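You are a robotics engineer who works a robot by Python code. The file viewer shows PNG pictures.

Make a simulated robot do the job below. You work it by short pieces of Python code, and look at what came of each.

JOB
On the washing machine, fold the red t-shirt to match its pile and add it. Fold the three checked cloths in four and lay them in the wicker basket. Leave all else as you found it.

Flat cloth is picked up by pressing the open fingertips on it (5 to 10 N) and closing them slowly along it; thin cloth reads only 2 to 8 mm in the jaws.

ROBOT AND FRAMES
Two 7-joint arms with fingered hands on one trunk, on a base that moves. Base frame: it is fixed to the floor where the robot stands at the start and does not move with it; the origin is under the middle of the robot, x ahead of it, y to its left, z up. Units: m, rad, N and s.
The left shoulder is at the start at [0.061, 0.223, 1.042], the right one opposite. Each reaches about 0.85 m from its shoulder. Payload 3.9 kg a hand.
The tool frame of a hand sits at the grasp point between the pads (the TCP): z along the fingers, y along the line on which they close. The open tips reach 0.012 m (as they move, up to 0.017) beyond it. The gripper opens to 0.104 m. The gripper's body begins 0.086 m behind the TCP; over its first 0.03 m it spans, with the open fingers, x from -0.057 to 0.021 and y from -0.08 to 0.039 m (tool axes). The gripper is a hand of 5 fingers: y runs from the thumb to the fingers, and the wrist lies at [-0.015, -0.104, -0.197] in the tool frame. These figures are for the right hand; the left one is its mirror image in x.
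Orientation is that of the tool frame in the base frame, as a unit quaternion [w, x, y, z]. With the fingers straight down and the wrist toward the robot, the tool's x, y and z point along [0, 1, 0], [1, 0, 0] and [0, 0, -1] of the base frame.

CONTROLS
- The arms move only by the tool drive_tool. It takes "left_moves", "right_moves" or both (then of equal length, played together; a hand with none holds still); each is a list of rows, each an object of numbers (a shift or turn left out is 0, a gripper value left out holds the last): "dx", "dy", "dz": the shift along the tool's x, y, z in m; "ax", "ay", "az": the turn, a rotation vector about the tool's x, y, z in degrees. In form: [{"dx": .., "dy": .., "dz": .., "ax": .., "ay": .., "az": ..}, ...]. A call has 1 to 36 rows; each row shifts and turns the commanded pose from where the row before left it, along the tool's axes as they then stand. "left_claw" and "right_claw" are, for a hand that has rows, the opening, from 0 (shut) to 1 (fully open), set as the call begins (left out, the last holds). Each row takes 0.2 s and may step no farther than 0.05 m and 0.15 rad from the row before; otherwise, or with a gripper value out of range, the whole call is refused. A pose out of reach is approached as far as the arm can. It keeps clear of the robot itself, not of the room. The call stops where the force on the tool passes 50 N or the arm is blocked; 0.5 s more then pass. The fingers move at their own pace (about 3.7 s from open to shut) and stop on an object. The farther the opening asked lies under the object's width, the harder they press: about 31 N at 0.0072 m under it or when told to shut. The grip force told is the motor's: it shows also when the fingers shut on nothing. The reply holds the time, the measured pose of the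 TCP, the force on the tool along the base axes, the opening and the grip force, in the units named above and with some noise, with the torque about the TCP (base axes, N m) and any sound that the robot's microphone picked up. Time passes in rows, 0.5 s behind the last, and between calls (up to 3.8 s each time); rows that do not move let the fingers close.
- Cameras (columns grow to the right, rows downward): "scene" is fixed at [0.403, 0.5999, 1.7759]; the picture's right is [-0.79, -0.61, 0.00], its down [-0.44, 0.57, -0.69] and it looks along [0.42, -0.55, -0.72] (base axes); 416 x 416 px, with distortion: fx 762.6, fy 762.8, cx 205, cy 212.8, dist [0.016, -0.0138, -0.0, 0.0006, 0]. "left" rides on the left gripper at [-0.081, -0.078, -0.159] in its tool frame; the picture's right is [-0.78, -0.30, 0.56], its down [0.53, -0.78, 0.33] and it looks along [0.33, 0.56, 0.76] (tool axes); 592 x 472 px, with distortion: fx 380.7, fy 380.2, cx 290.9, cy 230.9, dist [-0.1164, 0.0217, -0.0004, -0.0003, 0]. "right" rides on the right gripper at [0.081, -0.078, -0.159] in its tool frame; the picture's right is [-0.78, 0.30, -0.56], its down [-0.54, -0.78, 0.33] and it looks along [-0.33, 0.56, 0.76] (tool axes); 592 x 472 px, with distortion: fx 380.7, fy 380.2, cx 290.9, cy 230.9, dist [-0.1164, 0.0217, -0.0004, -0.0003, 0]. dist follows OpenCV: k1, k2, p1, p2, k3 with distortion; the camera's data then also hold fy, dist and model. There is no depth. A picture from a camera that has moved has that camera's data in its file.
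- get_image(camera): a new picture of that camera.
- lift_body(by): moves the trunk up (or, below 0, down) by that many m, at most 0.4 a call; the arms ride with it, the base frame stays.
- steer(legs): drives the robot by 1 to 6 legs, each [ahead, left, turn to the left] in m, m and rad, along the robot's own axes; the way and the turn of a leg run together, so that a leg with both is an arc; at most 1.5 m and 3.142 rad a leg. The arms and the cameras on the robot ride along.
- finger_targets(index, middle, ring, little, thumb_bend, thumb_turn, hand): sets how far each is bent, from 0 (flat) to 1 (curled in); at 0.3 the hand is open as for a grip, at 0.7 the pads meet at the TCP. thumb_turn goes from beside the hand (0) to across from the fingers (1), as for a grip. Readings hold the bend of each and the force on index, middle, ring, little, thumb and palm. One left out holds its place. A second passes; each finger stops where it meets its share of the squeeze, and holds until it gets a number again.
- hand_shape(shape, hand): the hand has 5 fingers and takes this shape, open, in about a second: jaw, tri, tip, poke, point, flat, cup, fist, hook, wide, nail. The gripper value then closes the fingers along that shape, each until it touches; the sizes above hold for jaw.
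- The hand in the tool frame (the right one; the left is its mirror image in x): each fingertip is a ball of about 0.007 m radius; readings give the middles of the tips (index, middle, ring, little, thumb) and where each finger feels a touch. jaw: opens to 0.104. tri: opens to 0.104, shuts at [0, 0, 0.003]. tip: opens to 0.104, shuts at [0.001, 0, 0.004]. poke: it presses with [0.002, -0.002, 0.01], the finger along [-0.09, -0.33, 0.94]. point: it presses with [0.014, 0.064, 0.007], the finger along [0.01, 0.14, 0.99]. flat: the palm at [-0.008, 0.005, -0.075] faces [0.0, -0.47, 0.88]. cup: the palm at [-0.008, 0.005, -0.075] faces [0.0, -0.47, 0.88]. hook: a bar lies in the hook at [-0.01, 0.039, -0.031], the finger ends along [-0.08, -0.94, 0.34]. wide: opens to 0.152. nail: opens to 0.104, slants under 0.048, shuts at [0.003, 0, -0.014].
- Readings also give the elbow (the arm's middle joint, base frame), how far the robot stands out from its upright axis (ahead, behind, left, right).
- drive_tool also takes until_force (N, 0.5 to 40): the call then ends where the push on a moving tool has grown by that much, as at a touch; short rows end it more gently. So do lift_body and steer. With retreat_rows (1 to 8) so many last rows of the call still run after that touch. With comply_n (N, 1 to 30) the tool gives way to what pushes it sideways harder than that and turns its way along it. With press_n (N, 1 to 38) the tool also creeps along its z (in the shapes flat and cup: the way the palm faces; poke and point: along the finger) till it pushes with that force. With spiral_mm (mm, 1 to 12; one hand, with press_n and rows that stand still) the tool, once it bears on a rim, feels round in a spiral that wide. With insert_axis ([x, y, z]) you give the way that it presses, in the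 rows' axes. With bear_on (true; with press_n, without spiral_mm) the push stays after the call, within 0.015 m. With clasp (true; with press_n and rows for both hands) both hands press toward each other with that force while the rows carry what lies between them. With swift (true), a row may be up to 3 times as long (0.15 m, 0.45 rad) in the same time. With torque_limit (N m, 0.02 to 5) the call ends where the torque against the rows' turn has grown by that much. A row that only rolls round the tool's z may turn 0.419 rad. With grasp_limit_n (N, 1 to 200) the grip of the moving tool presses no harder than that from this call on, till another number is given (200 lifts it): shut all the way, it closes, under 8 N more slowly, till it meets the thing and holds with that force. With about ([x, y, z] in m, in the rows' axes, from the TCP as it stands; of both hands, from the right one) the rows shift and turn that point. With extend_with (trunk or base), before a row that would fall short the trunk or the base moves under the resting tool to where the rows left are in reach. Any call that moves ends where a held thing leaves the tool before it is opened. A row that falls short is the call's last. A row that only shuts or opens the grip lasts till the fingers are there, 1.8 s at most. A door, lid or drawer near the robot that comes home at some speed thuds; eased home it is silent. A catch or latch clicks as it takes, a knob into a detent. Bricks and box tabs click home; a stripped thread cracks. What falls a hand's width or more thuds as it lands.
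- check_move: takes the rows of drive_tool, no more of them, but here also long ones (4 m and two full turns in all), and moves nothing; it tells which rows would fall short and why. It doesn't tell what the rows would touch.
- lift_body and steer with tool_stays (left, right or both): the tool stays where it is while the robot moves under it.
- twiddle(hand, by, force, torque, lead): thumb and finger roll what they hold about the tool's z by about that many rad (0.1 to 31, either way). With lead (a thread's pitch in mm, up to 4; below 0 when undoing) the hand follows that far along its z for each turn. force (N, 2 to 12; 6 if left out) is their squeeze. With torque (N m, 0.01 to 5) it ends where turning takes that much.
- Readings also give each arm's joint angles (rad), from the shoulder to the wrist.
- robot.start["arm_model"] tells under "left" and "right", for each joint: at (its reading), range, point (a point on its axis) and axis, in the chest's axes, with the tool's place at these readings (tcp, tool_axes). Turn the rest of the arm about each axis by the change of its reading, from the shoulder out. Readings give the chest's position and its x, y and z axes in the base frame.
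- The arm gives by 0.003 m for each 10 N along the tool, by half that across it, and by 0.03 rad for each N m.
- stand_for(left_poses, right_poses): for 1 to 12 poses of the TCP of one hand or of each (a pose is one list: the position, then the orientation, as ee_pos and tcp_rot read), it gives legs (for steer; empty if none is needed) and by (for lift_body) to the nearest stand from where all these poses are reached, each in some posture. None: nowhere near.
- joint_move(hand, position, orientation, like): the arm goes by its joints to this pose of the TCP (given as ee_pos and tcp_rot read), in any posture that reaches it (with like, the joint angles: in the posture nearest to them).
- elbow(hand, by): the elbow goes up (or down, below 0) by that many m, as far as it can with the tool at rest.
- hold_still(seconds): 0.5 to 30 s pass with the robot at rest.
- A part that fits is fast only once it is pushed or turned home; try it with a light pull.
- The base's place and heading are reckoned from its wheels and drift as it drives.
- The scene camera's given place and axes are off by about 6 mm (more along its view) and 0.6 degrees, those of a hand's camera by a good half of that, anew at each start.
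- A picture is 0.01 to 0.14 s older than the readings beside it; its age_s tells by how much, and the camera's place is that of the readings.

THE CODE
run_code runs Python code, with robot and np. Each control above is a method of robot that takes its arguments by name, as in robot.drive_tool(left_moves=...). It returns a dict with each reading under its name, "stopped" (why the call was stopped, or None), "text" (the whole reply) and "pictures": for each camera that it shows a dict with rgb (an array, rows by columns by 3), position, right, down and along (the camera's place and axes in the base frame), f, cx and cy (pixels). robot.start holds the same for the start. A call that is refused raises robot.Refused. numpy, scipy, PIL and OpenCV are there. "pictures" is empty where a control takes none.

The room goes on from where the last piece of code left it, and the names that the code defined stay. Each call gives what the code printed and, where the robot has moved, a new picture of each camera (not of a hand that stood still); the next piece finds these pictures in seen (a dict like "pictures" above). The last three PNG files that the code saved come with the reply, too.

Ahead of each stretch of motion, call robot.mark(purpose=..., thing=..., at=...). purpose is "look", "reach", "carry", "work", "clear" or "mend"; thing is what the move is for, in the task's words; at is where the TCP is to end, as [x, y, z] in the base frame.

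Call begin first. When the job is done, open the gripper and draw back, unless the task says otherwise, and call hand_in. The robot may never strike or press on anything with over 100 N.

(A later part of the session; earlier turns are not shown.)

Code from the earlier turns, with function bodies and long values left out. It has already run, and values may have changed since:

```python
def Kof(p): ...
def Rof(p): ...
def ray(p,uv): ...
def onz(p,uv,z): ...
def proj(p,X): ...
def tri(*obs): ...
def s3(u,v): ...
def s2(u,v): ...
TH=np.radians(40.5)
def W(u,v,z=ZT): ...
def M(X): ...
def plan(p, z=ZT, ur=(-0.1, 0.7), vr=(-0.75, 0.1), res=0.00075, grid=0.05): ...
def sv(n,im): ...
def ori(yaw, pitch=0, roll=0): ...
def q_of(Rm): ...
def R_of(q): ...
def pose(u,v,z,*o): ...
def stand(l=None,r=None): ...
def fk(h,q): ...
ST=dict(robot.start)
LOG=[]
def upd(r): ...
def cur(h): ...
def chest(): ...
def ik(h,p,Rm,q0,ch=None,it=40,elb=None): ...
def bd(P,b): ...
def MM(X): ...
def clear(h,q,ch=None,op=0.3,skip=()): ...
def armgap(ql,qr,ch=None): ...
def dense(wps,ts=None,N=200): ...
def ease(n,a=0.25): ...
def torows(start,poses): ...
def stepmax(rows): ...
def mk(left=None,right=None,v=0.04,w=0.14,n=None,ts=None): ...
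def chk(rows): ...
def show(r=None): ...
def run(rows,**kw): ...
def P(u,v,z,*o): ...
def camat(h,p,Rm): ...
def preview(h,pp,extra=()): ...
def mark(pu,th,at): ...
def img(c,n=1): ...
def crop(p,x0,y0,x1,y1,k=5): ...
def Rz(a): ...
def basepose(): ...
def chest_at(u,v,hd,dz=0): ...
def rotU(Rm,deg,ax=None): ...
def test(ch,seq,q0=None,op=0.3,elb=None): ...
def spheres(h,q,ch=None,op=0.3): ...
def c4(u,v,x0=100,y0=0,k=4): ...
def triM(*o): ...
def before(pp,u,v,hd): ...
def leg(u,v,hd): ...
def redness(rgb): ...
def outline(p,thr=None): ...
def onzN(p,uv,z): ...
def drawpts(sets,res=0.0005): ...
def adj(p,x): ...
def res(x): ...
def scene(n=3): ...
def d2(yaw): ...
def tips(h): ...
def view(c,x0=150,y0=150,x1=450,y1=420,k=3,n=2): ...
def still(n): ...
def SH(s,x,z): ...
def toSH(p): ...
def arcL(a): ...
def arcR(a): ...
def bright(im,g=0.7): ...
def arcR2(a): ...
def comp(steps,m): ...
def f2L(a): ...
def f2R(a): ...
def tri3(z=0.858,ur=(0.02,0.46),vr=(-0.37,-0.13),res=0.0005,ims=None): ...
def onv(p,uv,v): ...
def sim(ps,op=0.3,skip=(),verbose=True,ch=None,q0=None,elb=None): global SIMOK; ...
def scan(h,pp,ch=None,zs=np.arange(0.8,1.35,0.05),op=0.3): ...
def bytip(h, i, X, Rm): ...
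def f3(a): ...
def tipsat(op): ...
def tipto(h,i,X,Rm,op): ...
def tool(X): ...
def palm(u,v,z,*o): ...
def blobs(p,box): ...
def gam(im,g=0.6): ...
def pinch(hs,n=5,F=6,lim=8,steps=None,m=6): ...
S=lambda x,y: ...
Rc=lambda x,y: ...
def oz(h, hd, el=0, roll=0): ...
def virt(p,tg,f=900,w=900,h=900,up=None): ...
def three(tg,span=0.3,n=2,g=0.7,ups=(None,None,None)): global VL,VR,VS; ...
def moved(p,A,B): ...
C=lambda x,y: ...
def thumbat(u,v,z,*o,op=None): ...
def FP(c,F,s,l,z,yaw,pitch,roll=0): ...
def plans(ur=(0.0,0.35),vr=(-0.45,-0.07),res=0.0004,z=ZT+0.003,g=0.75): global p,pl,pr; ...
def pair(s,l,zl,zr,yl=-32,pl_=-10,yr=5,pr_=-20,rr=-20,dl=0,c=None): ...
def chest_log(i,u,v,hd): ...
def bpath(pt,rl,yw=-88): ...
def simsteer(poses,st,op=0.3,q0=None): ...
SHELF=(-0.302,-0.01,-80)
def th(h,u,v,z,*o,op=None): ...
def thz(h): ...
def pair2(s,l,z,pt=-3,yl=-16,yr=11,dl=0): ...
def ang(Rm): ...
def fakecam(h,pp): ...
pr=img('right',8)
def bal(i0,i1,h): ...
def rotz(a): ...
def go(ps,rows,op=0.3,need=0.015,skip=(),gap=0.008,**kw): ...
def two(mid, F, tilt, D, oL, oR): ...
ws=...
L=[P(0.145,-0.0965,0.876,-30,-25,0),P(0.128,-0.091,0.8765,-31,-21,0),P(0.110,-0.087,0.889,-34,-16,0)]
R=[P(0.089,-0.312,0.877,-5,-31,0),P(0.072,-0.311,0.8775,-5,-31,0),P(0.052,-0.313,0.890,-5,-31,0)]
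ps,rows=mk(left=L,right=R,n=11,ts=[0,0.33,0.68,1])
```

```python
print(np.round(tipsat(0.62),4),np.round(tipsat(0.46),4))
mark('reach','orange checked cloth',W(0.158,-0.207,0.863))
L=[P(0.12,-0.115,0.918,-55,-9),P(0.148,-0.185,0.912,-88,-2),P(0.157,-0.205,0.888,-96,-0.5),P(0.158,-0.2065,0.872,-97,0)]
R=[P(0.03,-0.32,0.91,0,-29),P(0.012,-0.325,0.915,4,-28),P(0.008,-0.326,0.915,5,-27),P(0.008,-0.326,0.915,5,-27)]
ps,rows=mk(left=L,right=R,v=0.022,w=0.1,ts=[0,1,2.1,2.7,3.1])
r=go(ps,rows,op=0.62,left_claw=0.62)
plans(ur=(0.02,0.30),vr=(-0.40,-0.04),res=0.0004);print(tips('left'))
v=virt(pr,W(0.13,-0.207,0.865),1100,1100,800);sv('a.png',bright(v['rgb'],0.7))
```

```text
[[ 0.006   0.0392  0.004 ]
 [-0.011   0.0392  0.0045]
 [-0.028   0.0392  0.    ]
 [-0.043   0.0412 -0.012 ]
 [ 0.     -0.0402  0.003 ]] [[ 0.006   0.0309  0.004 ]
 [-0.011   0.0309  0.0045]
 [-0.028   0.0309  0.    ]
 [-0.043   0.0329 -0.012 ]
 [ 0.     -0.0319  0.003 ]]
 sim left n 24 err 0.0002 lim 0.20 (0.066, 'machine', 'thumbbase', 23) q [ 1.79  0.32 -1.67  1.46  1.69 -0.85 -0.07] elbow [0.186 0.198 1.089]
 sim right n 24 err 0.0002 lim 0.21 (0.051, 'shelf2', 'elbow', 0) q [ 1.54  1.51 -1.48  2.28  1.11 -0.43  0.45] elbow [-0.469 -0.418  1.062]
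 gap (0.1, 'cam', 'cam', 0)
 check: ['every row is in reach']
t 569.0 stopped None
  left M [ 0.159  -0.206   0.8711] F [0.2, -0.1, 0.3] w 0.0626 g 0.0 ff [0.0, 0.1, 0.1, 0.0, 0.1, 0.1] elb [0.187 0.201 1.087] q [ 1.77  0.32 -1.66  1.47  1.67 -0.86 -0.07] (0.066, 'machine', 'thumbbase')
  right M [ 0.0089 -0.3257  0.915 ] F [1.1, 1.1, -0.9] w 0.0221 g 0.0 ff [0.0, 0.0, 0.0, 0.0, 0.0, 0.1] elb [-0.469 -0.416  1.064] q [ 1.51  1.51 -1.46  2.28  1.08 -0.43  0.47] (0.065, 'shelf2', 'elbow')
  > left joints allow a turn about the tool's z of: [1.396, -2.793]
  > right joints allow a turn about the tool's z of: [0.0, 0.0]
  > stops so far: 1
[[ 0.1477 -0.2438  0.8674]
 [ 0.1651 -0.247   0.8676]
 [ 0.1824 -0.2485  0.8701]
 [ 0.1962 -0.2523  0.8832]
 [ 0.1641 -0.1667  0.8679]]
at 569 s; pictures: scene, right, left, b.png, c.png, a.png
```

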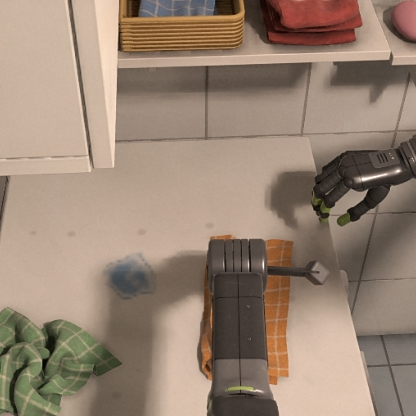

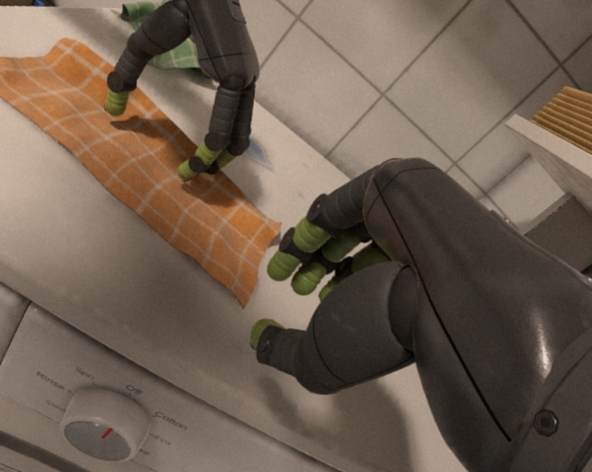

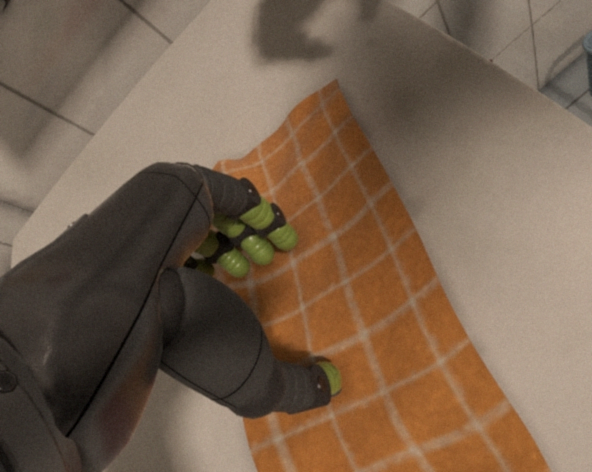

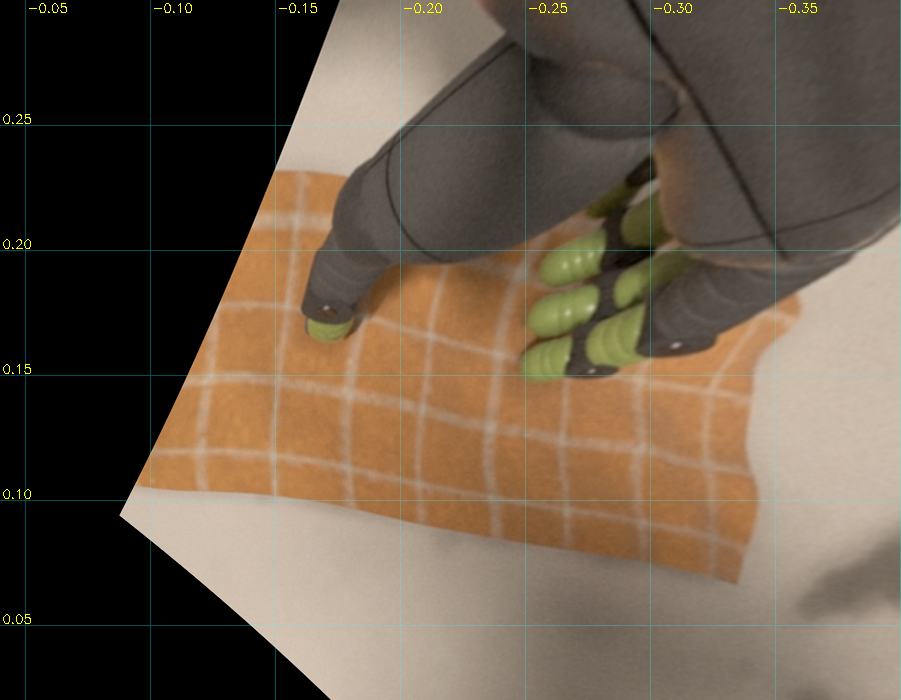

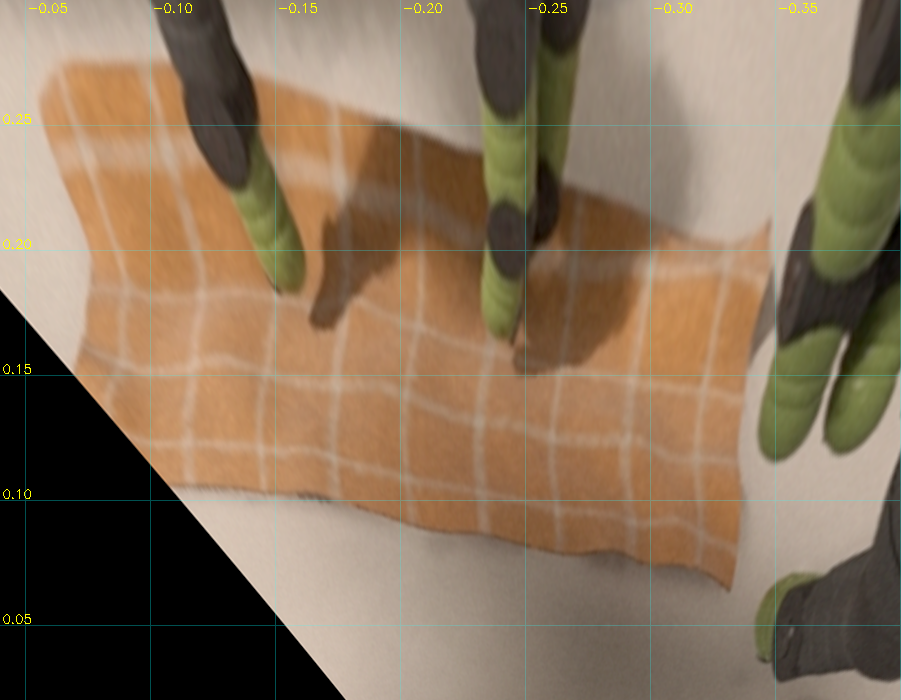

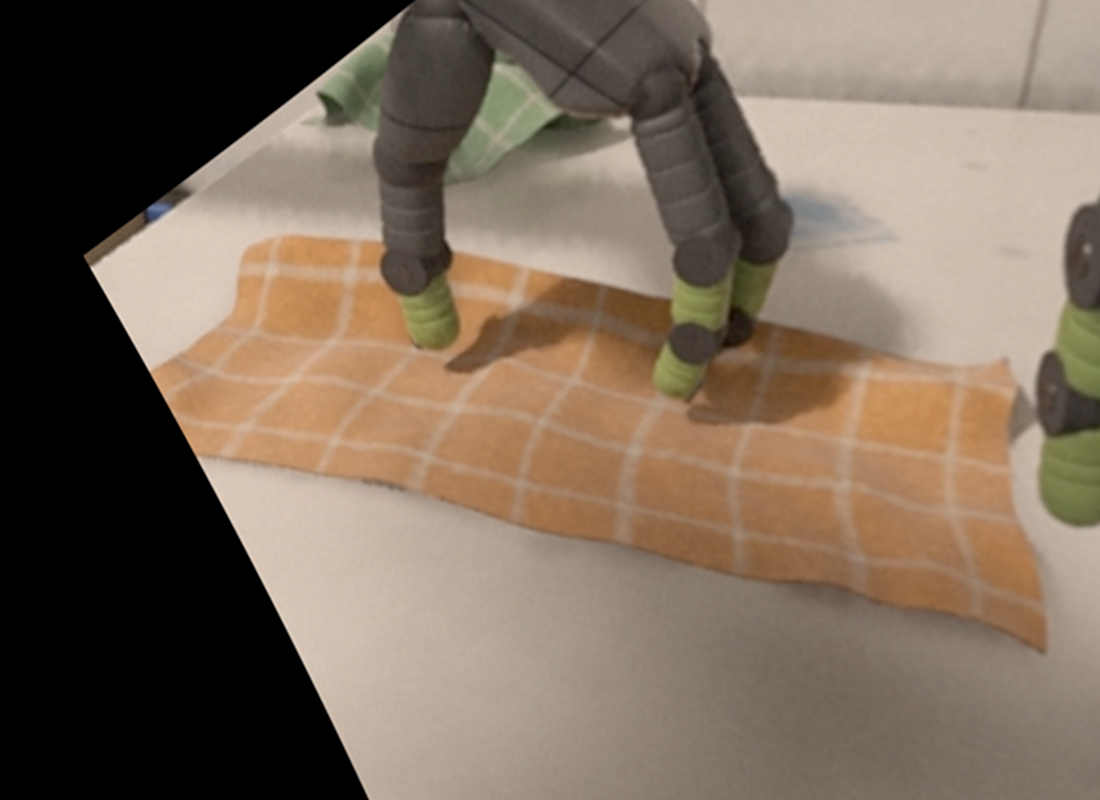

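```python
mark('work','orange checked cloth',W(0.158,-0.207,0.863))
r=run({'left':still(5)},press_n=8,grasp_limit_n=14);show(r)
n=len(LOG);bal(n-2,n-1,'left')
if ST['left_wrist_force'][2]>4:
    r=run({'left':still(6)},press_n=8,left_claw=0.25);show(r)
    n=len(LOG);bal(n-3,n-1,'left')
pr=img('right',3);pl=img('left',2)
v=virt(pr,W(0.13,-0.207,0.865),1300,1100,800);sv('a.png',bright(v['rgb'],0.7))
v=virt(pl,W(0.14,-0.207,0.865),800,1000,900);sv('b.png',bright(v['rgb'],0.7))
```

```text
t 570.4 stopped None
  left M [ 0.1583 -0.2071  0.862 ] F [-0.4, 0.4, 7.3] w 0.0632 g 0.1 ff [0.0, 0.0, 0.0, 0.0, 0.0, 0.0] elb [0.188 0.2   1.081] q [ 1.75  0.32 -1.66  1.46  1.66 -0.84 -0.07] (0.057, 'machine', 'thumbbase')
  right M [ 0.0086 -0.3253  0.915 ] F [1.0, 1.0, -1.1] w 0.0221 g 0.0 ff [0.0, 0.1, 0.0, 0.0, 0.0, 0.0] elb [-0.469 -0.416  1.064] q [ 1.51  1.51 -1.46  2.28  1.08 -0.43  0.47] (0.066, 'shelf2', 'elbow')
  > left joints allow a turn about the tool's z of: [1.396, -2.793]
  > stops so far: 1
165 left dF [-0.2 -0.7 -7. ] dT [-0.208  0.042 -0.   ] cop y 0.0308 x 0.0064 pitch -0.3 roll 0.2 ff [0.0, 0.0, 0.0, 0.0, 0.0, 0.0] tips y [ 0.0389  0.0399 -0.0419] z [0.8586 0.8587 0.8613 0.8743 0.8588]
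t 573.1 stopped None
  left M [ 0.1585 -0.2073  0.8615] F [0.5, -0.6, 8.3] w 0.0156 g 0.7 ff [0.0, 0.1, 0.0, 0.0, 0.0, 0.0] elb [0.187 0.199 1.081] q [ 1.75  0.32 -1.66  1.46  1.66 -0.85 -0.07] (0.056, 'machine', 'thumbbase')
  right M [ 0.0086 -0.3256  0.9151] F [1.0, 0.8, -1.0] w 0.0221 g 0.1 ff [0.0, 0.0, 0.0, 0.1, 0.1, 0.0] elb [-0.468 -0.417  1.064] q [ 1.51  1.51 -1.46  2.28  1.09 -0.43  0.47] (0.065, 'shelf2', 'elbow')
  > left joints allow a turn about the tool's z of: [1.396, -2.793]
  > stops so far: 1
166 left dF [ 0.   0.6 -8. ] dT [-0.058 -0.003  0.02 ] cop y 0.0065 x -0.0003 pitch -0.2 roll 0.2 ff [0.0, 0.1, 0.0, 0.0, 0.0, 0.0] tips y [ 0.0107  0.0132 -0.0135] z [0.8573 0.8589 0.8603 0.8735 0.8598]
at 573 s; pictures: scene, left, a.png, b.png
```

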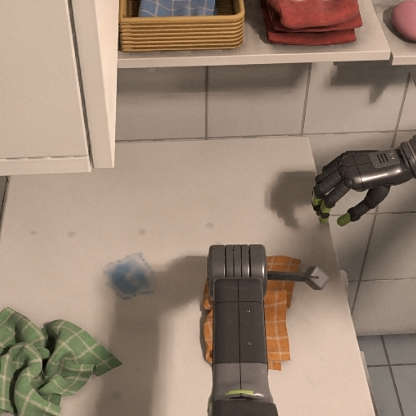

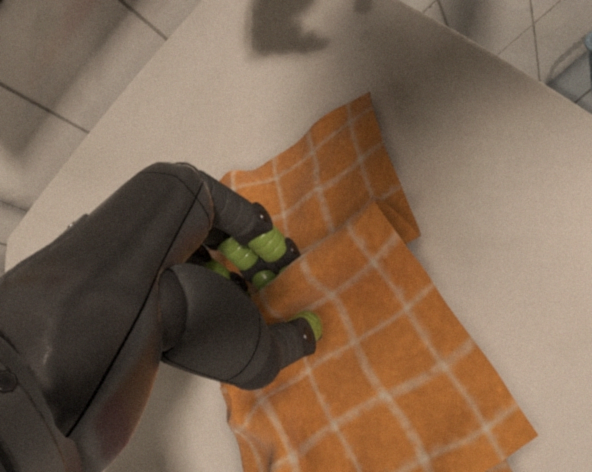

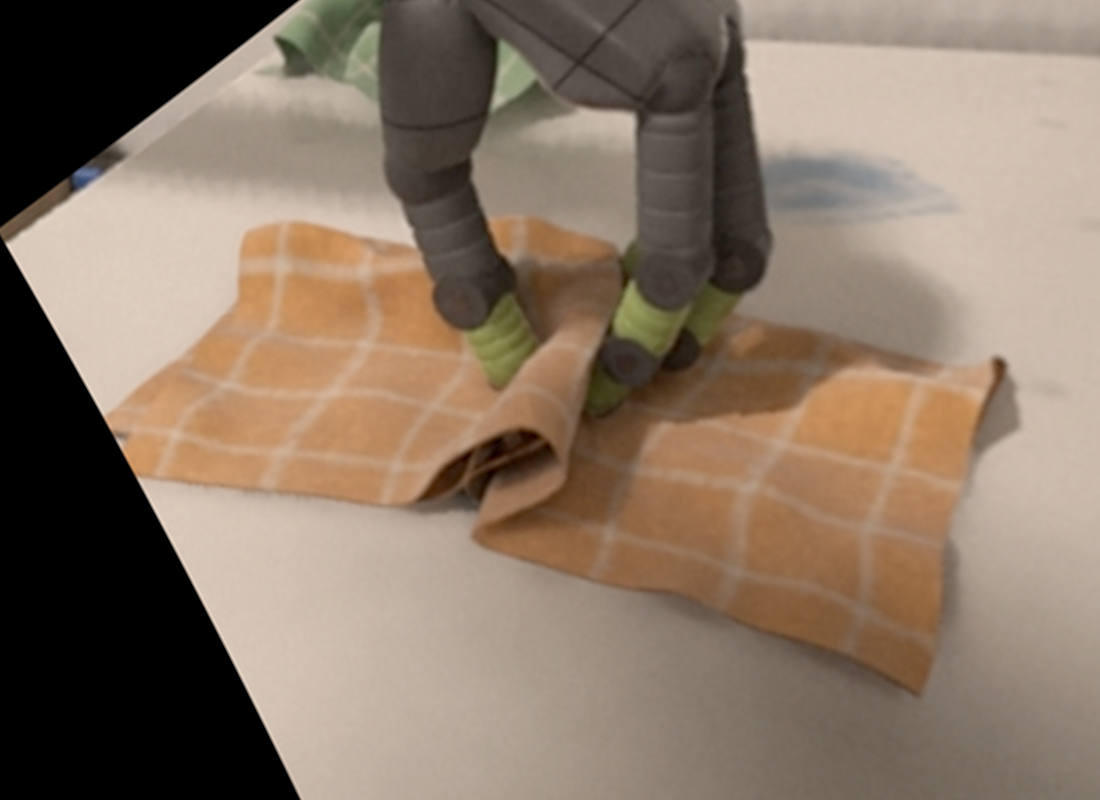

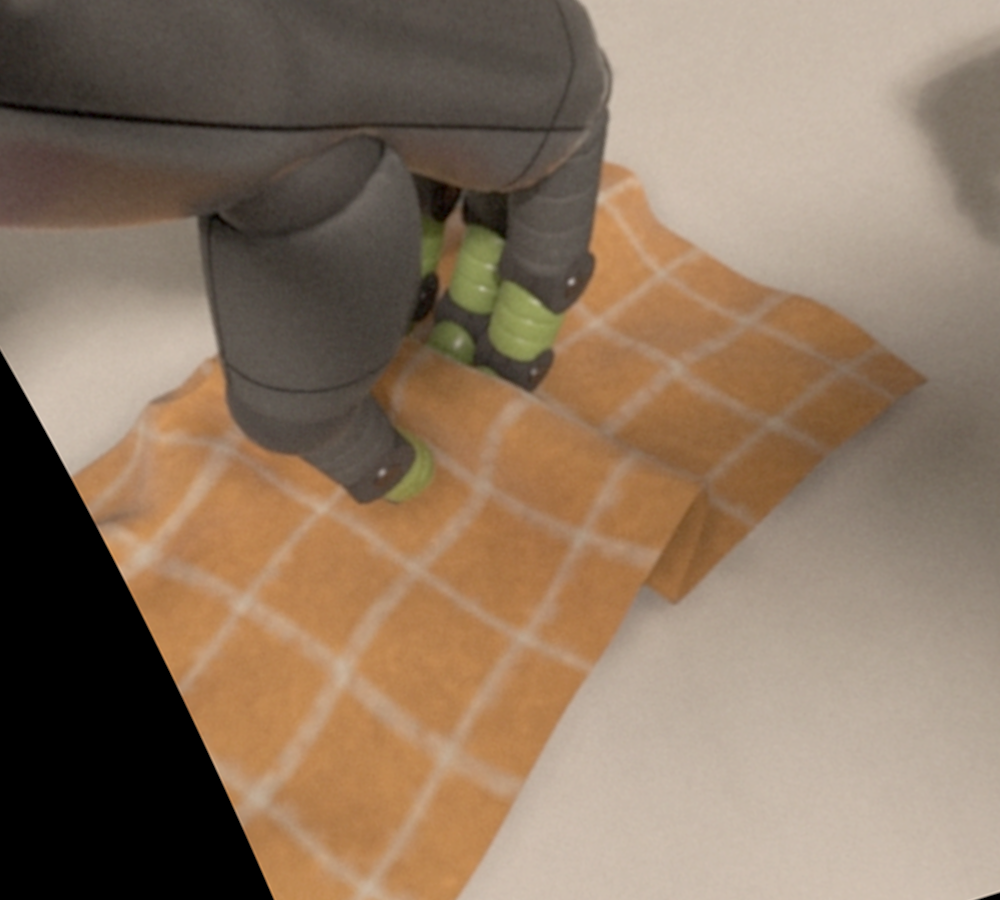

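```python
r=run({'left':still(6)},press_n=8,left_claw=0);show(r);print(ST['left_fingertips'])
pr=img('right',3)
v=virt(pr,W(0.13,-0.207,0.865),1300,1100,800);sv('a.png',bright(v['rgb'],0.7))
ps,rows=mk(left=[P(0.1585,-0.2073,0.897,-97,0)],v=0.009)
r=go(ps,rows,op=0.0)
pr=img('right',3);pl=img('left',2)
v=virt(pr,W(0.13,-0.207,0.865),1300,1100,800);sv('b.png',bright(v['rgb'],0.7))
v=virt(pl,W(0.14,-0.207,0.865),800,1000,900);sv('c.png',bright(v['rgb'],0.7))
```

```text
t 574.7 stopped None
  left M [ 0.158  -0.2072  0.8614] F [0.6, 0.3, 8.1] w 0.0078 g 14.3 ff [0.0, 0.1, 0.1, 0.0, 0.1, 0.1] elb [0.188 0.2   1.08 ] q [ 1.75  0.32 -1.66  1.46  1.65 -0.85 -0.06] (0.056, 'machine', 'thumbbase')
  right M [ 0.0086 -0.3256  0.9151] F [1.0, 0.8, -0.9] w 0.0221 g 0.2 ff [0.1, 0.0, 0.0, 0.0, 0.0, 0.0] elb [-0.469 -0.416  1.064] q [ 1.51  1.51 -1.46  2.28  1.09 -0.43  0.47] (0.066, 'shelf2', 'elbow')
  > left joints allow a turn about the tool's z of: [1.396, -2.793]
  > stops so far: 1
[[-0.0057, 0.0081, 0.0035], [0.011, 0.0073, 0.0023], [0.0274, 0.0047, 0.0013], [0.0431, 0.0052, -0.0121], [-0.0005, -0.0066, 0.0003]]
 sim left n 5 err 0.0001 lim 0.72 (0.06, 'machine', 'thumbbase', 0) q [ 1.8   0.31 -1.63  1.45  1.71 -0.91 -0.08] elbow [0.184 0.198 1.098]
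 gap (0.126, 'fing', 'tip', 2)
 check: ['every row is in reach']
t 576.2 stopped None
  left M [ 0.1594 -0.2063  0.8928] F [0.2, -0.3, 0.1] w 0.0054 g 14.3 ff [0.0, 0.0, 0.0, 0.0, 0.0, 0.0] elb [0.187 0.201 1.094] q [ 1.79  0.32 -1.62  1.45  1.7  -0.92 -0.07] (0.088, 'machine', 'thumbbase')
  right M [ 0.0088 -0.3257  0.9152] F [1.1, 0.8, -1.1] w 0.0221 g 0.1 ff [0.0, 0.1, 0.0, 0.1, 0.1, 0.0] elb [-0.469 -0.416  1.064] q [ 1.51  1.51 -1.46  2.28  1.09 -0.43  0.47] (0.065, 'shelf2', 'elbow')
  > left joints allow a turn about the tool's z of: [1.222, -2.618]
  > stops so far: 1
at 576 s; pictures: scene, left, a.png, b.png, c.png
```

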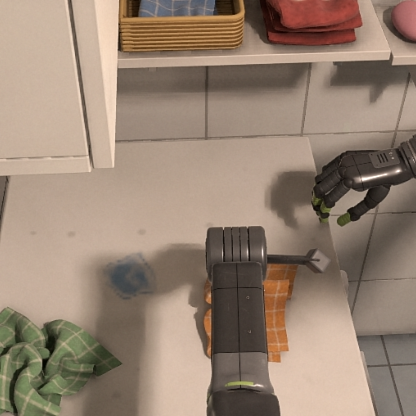

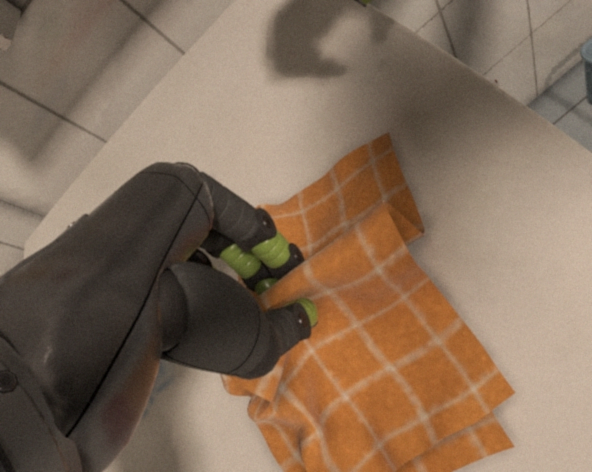

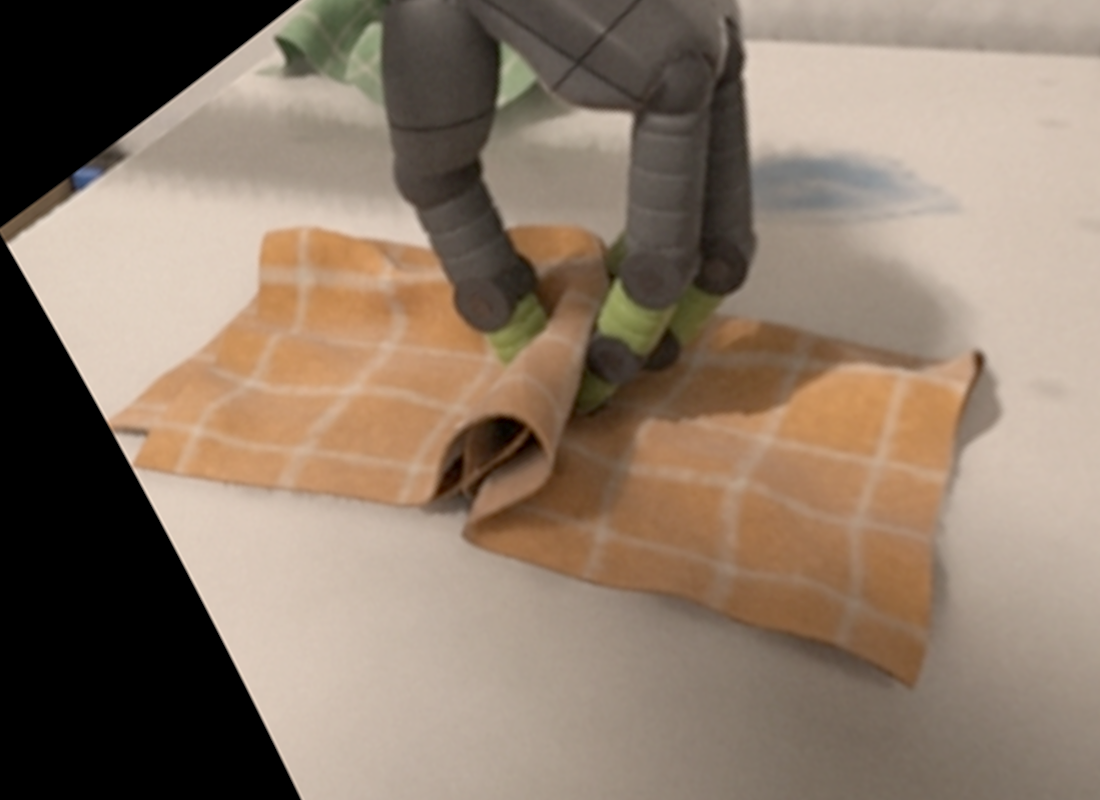

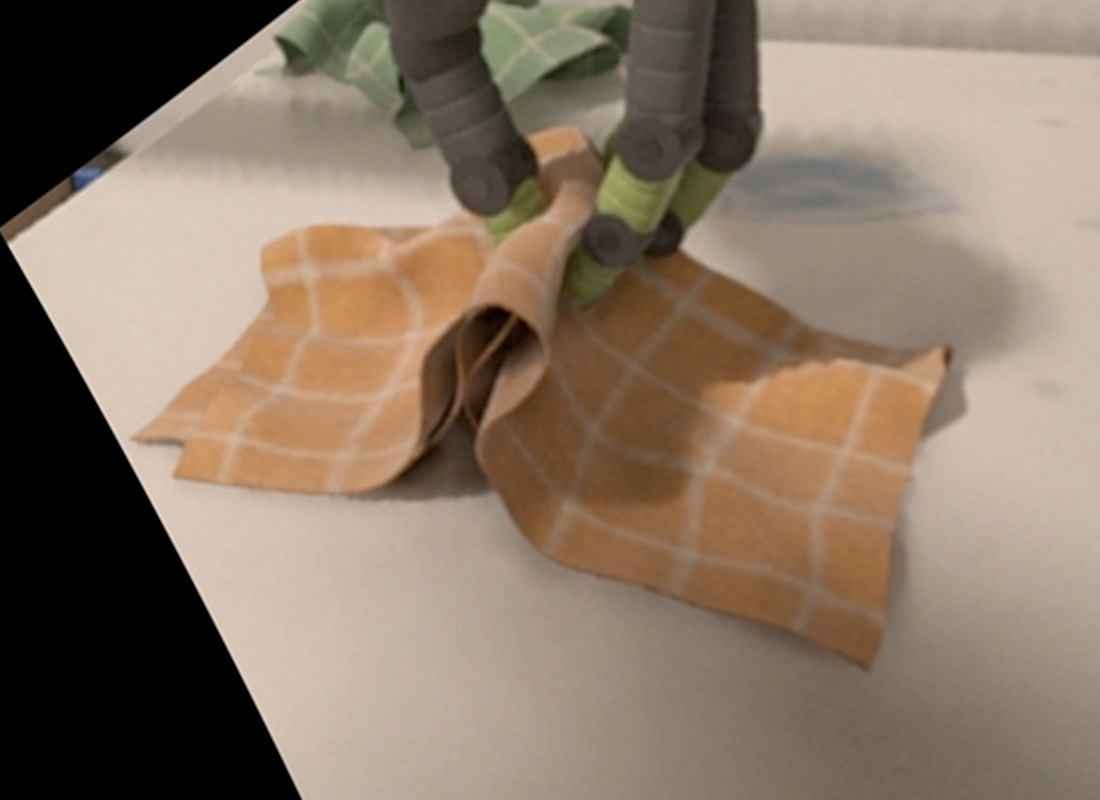

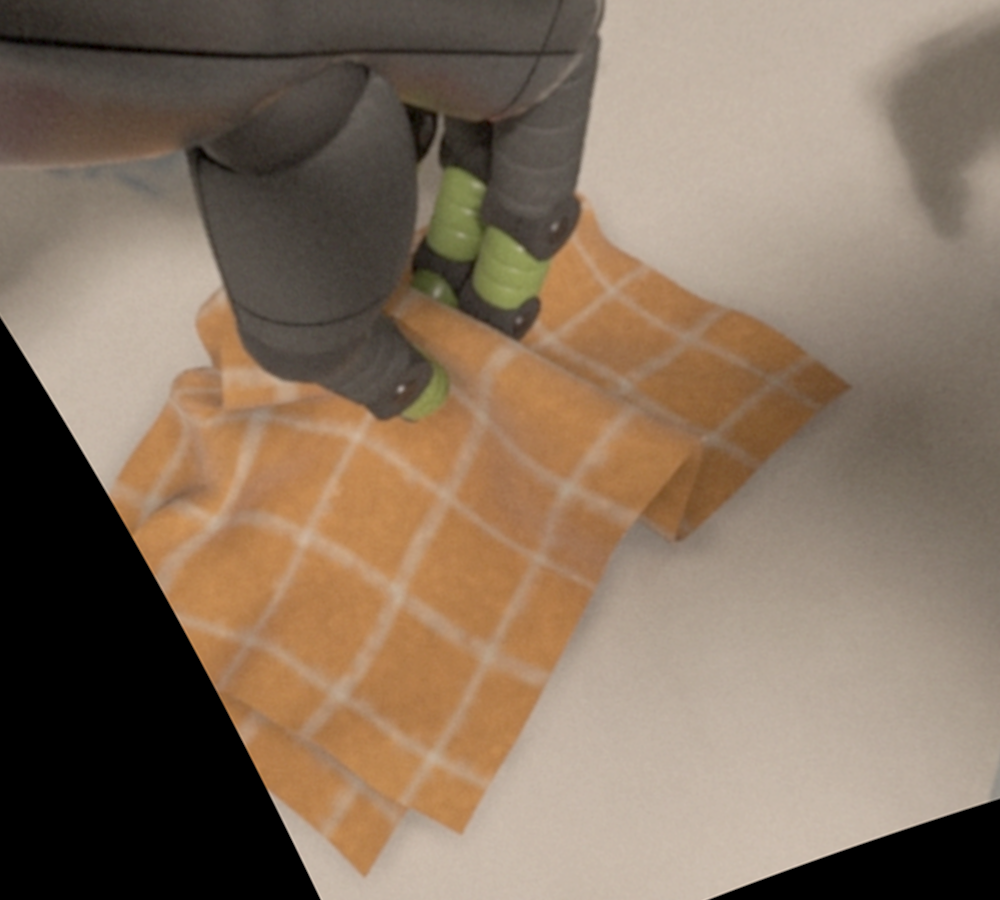

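```python
mark('work','orange checked cloth',W(0.159,-0.21,1.0))
ps,rows=mk(left=[P(0.159,-0.21,1.0,-97,-3,2)],v=0.016)
r=go(ps,rows,op=0.0)
for i in range(6): robot.get_image(camera='scene')
three(W(0.15,-0.21,0.94),0.26,n=1)
```

```text
sim left n 9 err 0.0002 lim 0.72 (0.092, 'machine', 'thumbbase', 0) q [ 1.94  0.32 -1.52  1.43  1.78 -1.02 -0.08] elbow [0.179 0.202 1.143]
 gap (0.128, 'fing', 'tip', 0)
 check: ['every row is in reach']
t 578.3 stopped None
  left M [ 0.1586 -0.2107  0.9992] F [0.2, 0.1, 0.1] w 0.0054 g 14.2 ff [0.2, 0.0, 0.1, 0.0, 0.0, 0.0] elb [0.18  0.203 1.143] q [ 1.94  0.32 -1.52  1.43  1.77 -1.03 -0.07] (0.12, 'cupboard', 'fore')
  right M [ 0.0089 -0.3257  0.915 ] F [1.0, 0.6, -1.0] w 0.0221 g 0.1 ff [0.0, 0.1, 0.1, 0.0, 0.0, 0.0] elb [-0.469 -0.416  1.065] q [ 1.51  1.51 -1.46  2.28  1.08 -0.43  0.47] (0.065, 'shelf2', 'elbow')
  > left joints allow a turn about the tool's z of: [1.222, -2.443]
  > stops so far: 1
at 579 s; pictures: scene, left, a.png, b.png, c.png
```

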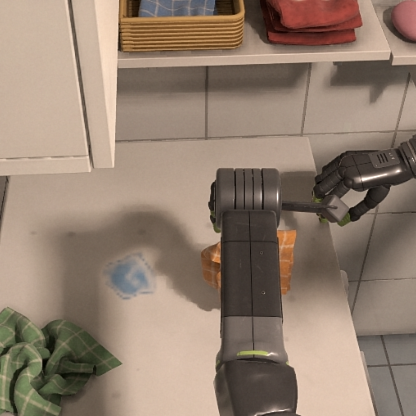

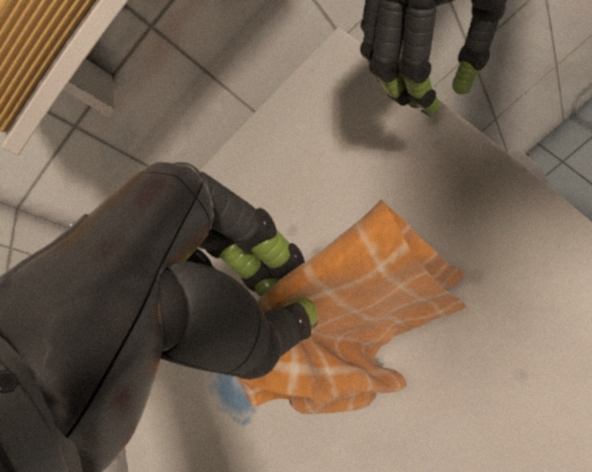

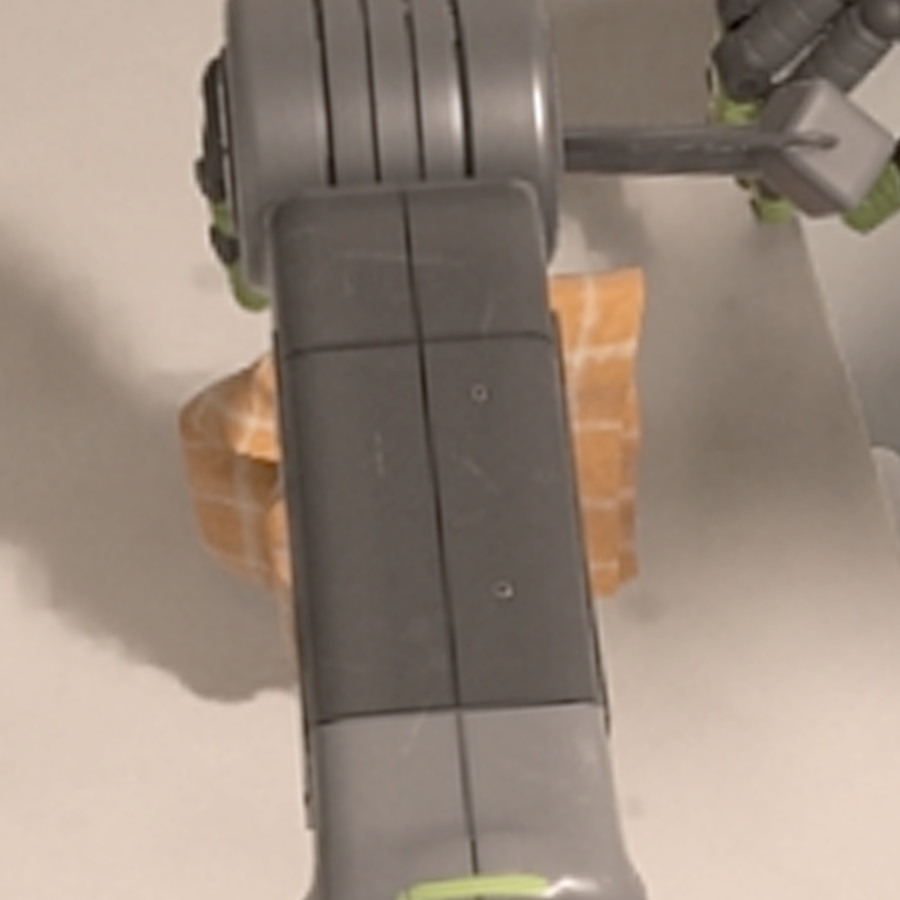

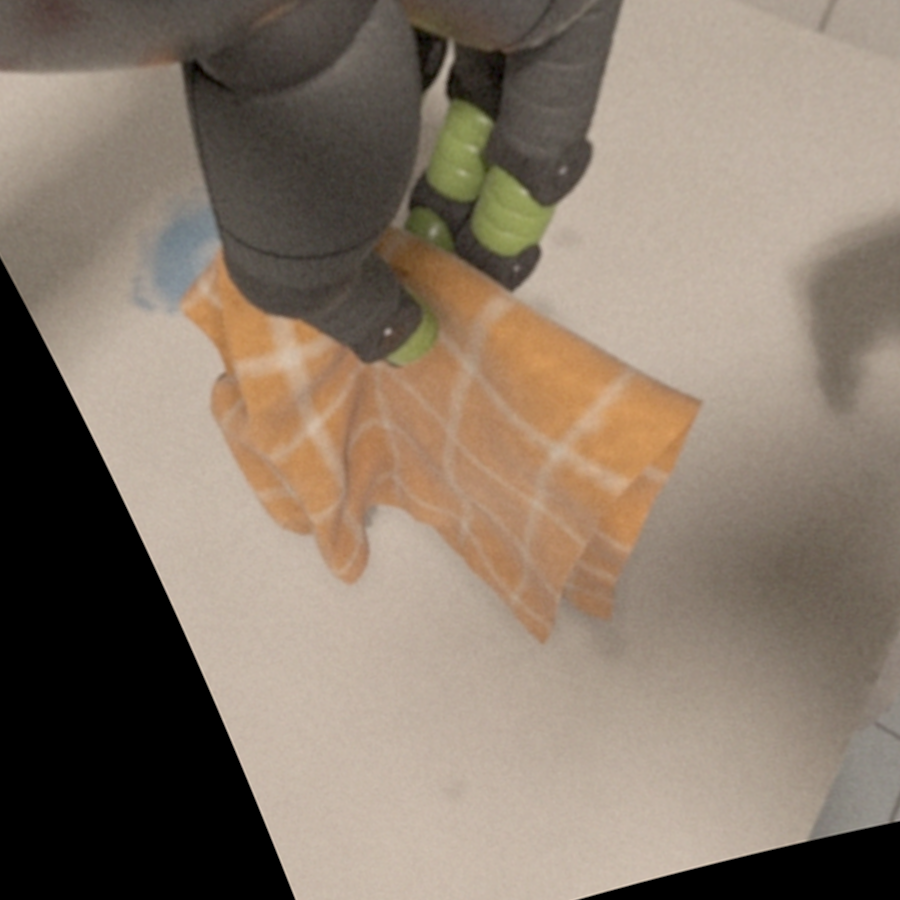

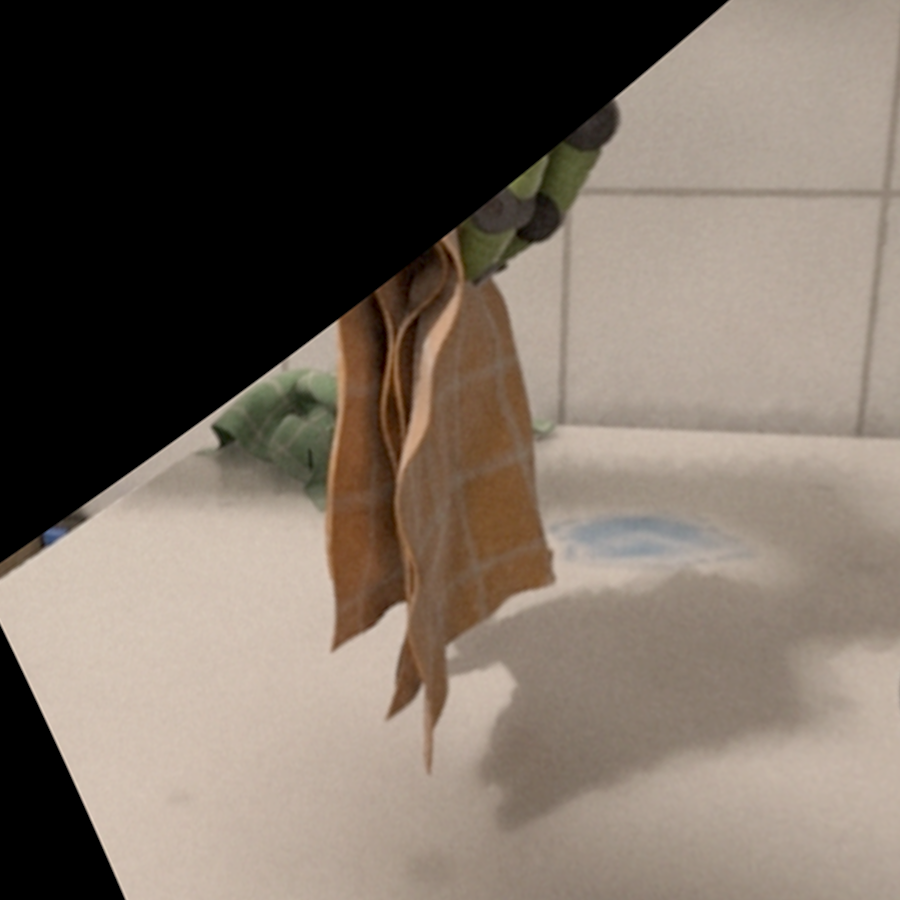

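```python
mark('carry','orange checked cloth',W(0.24,-0.645,1.145))
ps,rows=mk(left=[P(0.145,-0.295,1.15,-95,-12,5)],right=[P(-0.005,-0.39,0.925,-10,-33)],v=0.02,w=0.08)
r=go(ps,rows,op=0.0)
print(leg(*SHELF))
simsteer({'left':cur('left'),'right':cur('right')},SHELF,op=0.2)
print(np.round(LOG[107]['left_joint angles'],2),np.round(LOG[107]['right_joint angles'],2),np.round(LOG[108]['left_joint angles'],2),np.round(LOG[108]['right_joint angles'],2))
```

```text
sim left n 11 err 0.0001 lim 0.44 (0.098, 'cupboard', 'fore', 5) q [ 2.12  0.04 -1.39  0.98  1.85 -1.09 -0.14] elbow [0.126 0.126 1.205]
 sim right n 11 err 0.0002 lim 0.23 (0.065, 'shelf2', 'elbow', 0) q [ 1.48  1.61 -1.48  2.28  0.54 -0.41  1.02] elbow [-0.499 -0.405  1.07 ]
 gap (0.143, 'tip', 'fing', 0)
 check: ['every row is in reach']
t 581.8 stopped None
  left M [ 0.1455 -0.2948  1.1507] F [0.0, -0.3, 0.1] w 0.0054 g 13.8 ff [0.0, 0.1, 0.1, 0.0, 0.1, 0.0] elb [0.127 0.129 1.207] q [ 2.13  0.04 -1.4   0.99  1.86 -1.09 -0.14] (0.107, 'cupboard', 'fore')
  right M [-0.005  -0.39    0.9247] F [1.0, 1.1, -1.0] w 0.0221 g 0.1 ff [0.1, 0.0, 0.0, 0.0, 0.1, 0.1] elb [-0.499 -0.402  1.07 ] q [ 1.47  1.61 -1.46  2.29  0.58 -0.41  0.99] (0.079, 'shelf2', 'elbow')
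  > left joints allow a turn about the tool's z of: [0.524, -1.396]
  > right joints allow a turn about the tool's z of: [2.269, 0.0]
  > stops so far: 1
[0.08807653774016432, -0.0881756467322046, -0.8884050545377602]
 l e0.000 (0.105, 'cupboard', 'fore') q[ 2.1  0.  -1.4  1.   1.9 -1.1 -0.1] el[0.13 0.13 1.21] | r e0.000 (0.078, 'shelf2', 'elbow') q[ 1.5  1.6 -1.5  2.3  0.6 -0.4  1. ] el[-0.5  -0.41  1.07] | (0.208, 'tip', 'knuck')
 l e0.000 (0.096, 'cupboard', 'fore') q[ 2.2  0.5 -1.5  1.4  1.8 -1.1  0.1] el[0.18 0.13 1.21] | r e0.000 (0.046, 'shelf2', 'elbow') q[ 1.5  1.2 -1.5  2.2  0.6 -0.5  1. ] el[-0.5  -0.44  1.04] | (0.207, 'tip', 'knuck')
 l e0.000 (0.079, 'cupboard', 'fore') q[ 2.2  0.9 -1.5  1.7  1.7 -1.2  0.2] el[0.22 0.11 1.19] | r e0.000 (0.037, 'shelf2', 'elbow') q[ 1.5  0.8 -1.5  2.1  0.6 -0.6  1. ] el[-0.49 -0.45  1.03] | (0.208, 'tip', 'knuck')
 l e0.000 (0.079, 'cupboard', 'fore') q[ 2.4  1.2 -1.5  1.9  1.7 -1.3  0.3] el[0.24 0.08 1.15] | r e0.000 (0.043, 'shelf2', 'elbow') q[ 1.6  0.5 -1.5  2.   0.6 -0.6  0.9] el[-0.49 -0.44  1.03] | (0.208, 'tip', 'knuck')
 l e0.000 (0.087, 'cupboard', 'fore') q[ 2.5  1.5 -1.4  2.   1.7 -1.6  0.3] el[0.25 0.02 1.09] | r e0.000 (0.058, 'shelf2', 'elbow') q[ 1.6  0.2 -1.6  1.8  0.7 -0.5  0.9] el[-0.5  -0.43  1.03] | (0.208, 'tip', 'knuck')
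[ 2.13  0.2  -1.39  1.11  1.79 -1.11 -0.06] [ 1.25  1.38 -1.18  2.19  0.7  -0.48  0.83] [ 2.39  1.53 -1.25  2.04  1.75 -1.64  0.29] [ 1.42  0.18 -1.37  1.85  0.71 -0.68  0.64]
at 582 s; pictures: scene, right, left
```

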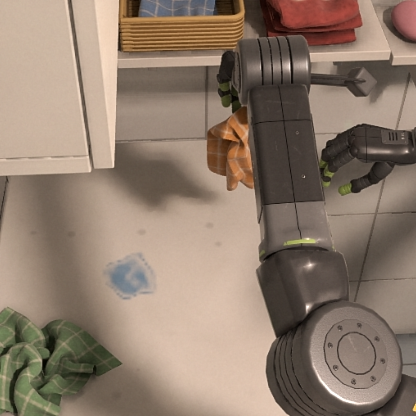

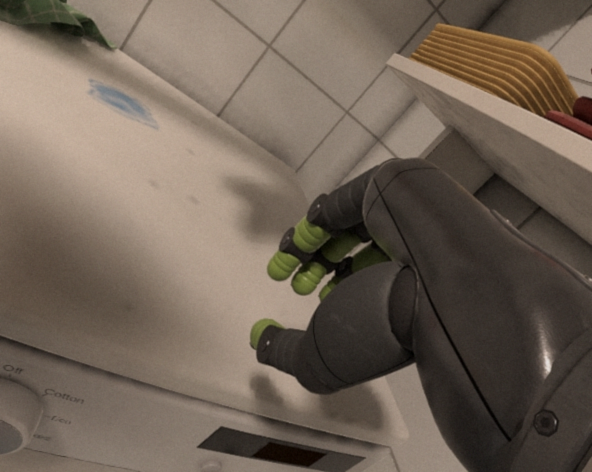

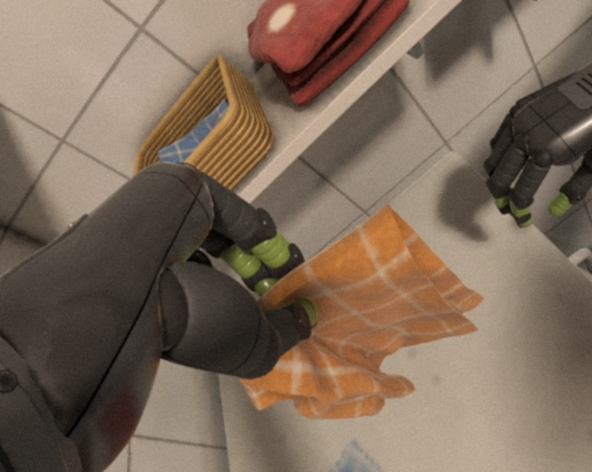

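```python
r=upd(robot.steer(legs=[leg(*SHELF)],tool_stays='both'));show(r)
b,t=basepose();print(M(b),np.degrees(t-TH))
```

```text
t 590.0 stopped None
  left M [ 0.1464 -0.2953  1.1502] F [0.0, -0.5, 0.0] w 0.0054 g 14.2 ff [0.1, 0.0, 0.0, 0.0, 0.0, 0.0] elb [0.25  0.019 1.092] q [ 2.43  1.55 -1.3   2.04  1.75 -1.63  0.28] (0.085, 'cupboard', 'fore')
  right M [-0.0043 -0.3917  0.9248] F [1.1, -0.4, -1.1] w 0.0221 g 0.1 ff [0.0, 0.0, 0.0, 0.0, 0.1, 0.0] elb [-0.498 -0.431  1.034] q [ 1.6   0.2  -1.57  1.84  0.63 -0.56  0.9 ] (0.054, 'shelf2', 'elbow')
  > stops so far: 1
[-0.3025 -0.0127  0.    ] -79.34653850986982
at 590 s; pictures: scene
```

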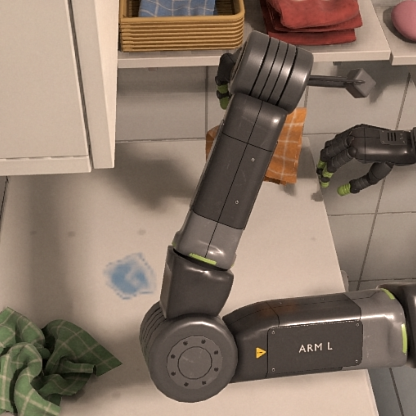

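```python
L=[P(0.195,-0.37,1.215,-92,-11,8),P(0.228,-0.445,1.232,-90,-10,8)]
ps,rows=mk(left=L,v=0.02,w=0.08)
r=go(ps,rows,op=0.0)
pl=img('left',3);p=scene(3)
sv('a.png',bright(plan(p,1.158,(0.08,0.40),(-0.75,-0.43),0.0004),0.8))
sv('b.png',bright(plan(pl,1.158,(0.08,0.40),(-0.75,-0.43),0.0004),0.8))
v=virt(pl,W(0.24,-0.55,1.16),700,1000,900);sv('c.png',bright(v['rgb'],0.7))
```

```text
sim left n 13 err 0.0001 lim 0.33 (0.034, 'cupboard', 'knuck', 12) q [ 2.38  1.06 -1.37  1.29  1.5  -1.6   0.01] elbow [ 0.224 -0.106  1.182]
 gap (0.209, 'tip', 'knuck', 0)
 check: ['every row is in reach']
t 593.3 stopped None
  left M [ 0.2279 -0.4449  1.2319] F [-0.4, 0.0, -0.3] w 0.0054 g 14.3 ff [0.0, 0.0, 0.0, 0.0, 0.0, 0.1] elb [ 0.222 -0.107  1.182] q [ 2.39  1.06 -1.36  1.29  1.5  -1.61  0.  ] (0.034, 'cupboard', 'knuck')
  right M [-0.0044 -0.3917  0.9248] F [1.0, -0.2, -0.9] w 0.0221 g 0.0 ff [0.0, 0.0, 0.1, 0.0, 0.0, 0.0] elb [-0.498 -0.431  1.033] q [ 1.6   0.2  -1.56  1.85  0.63 -0.56  0.91] (0.052, 'shelf2', 'elbow')
  > left joints allow a turn about the tool's z of: [1.047, -2.094]
  > stops so far: 1
at 594 s; pictures: scene, left, a.png, b.png, c.png
```

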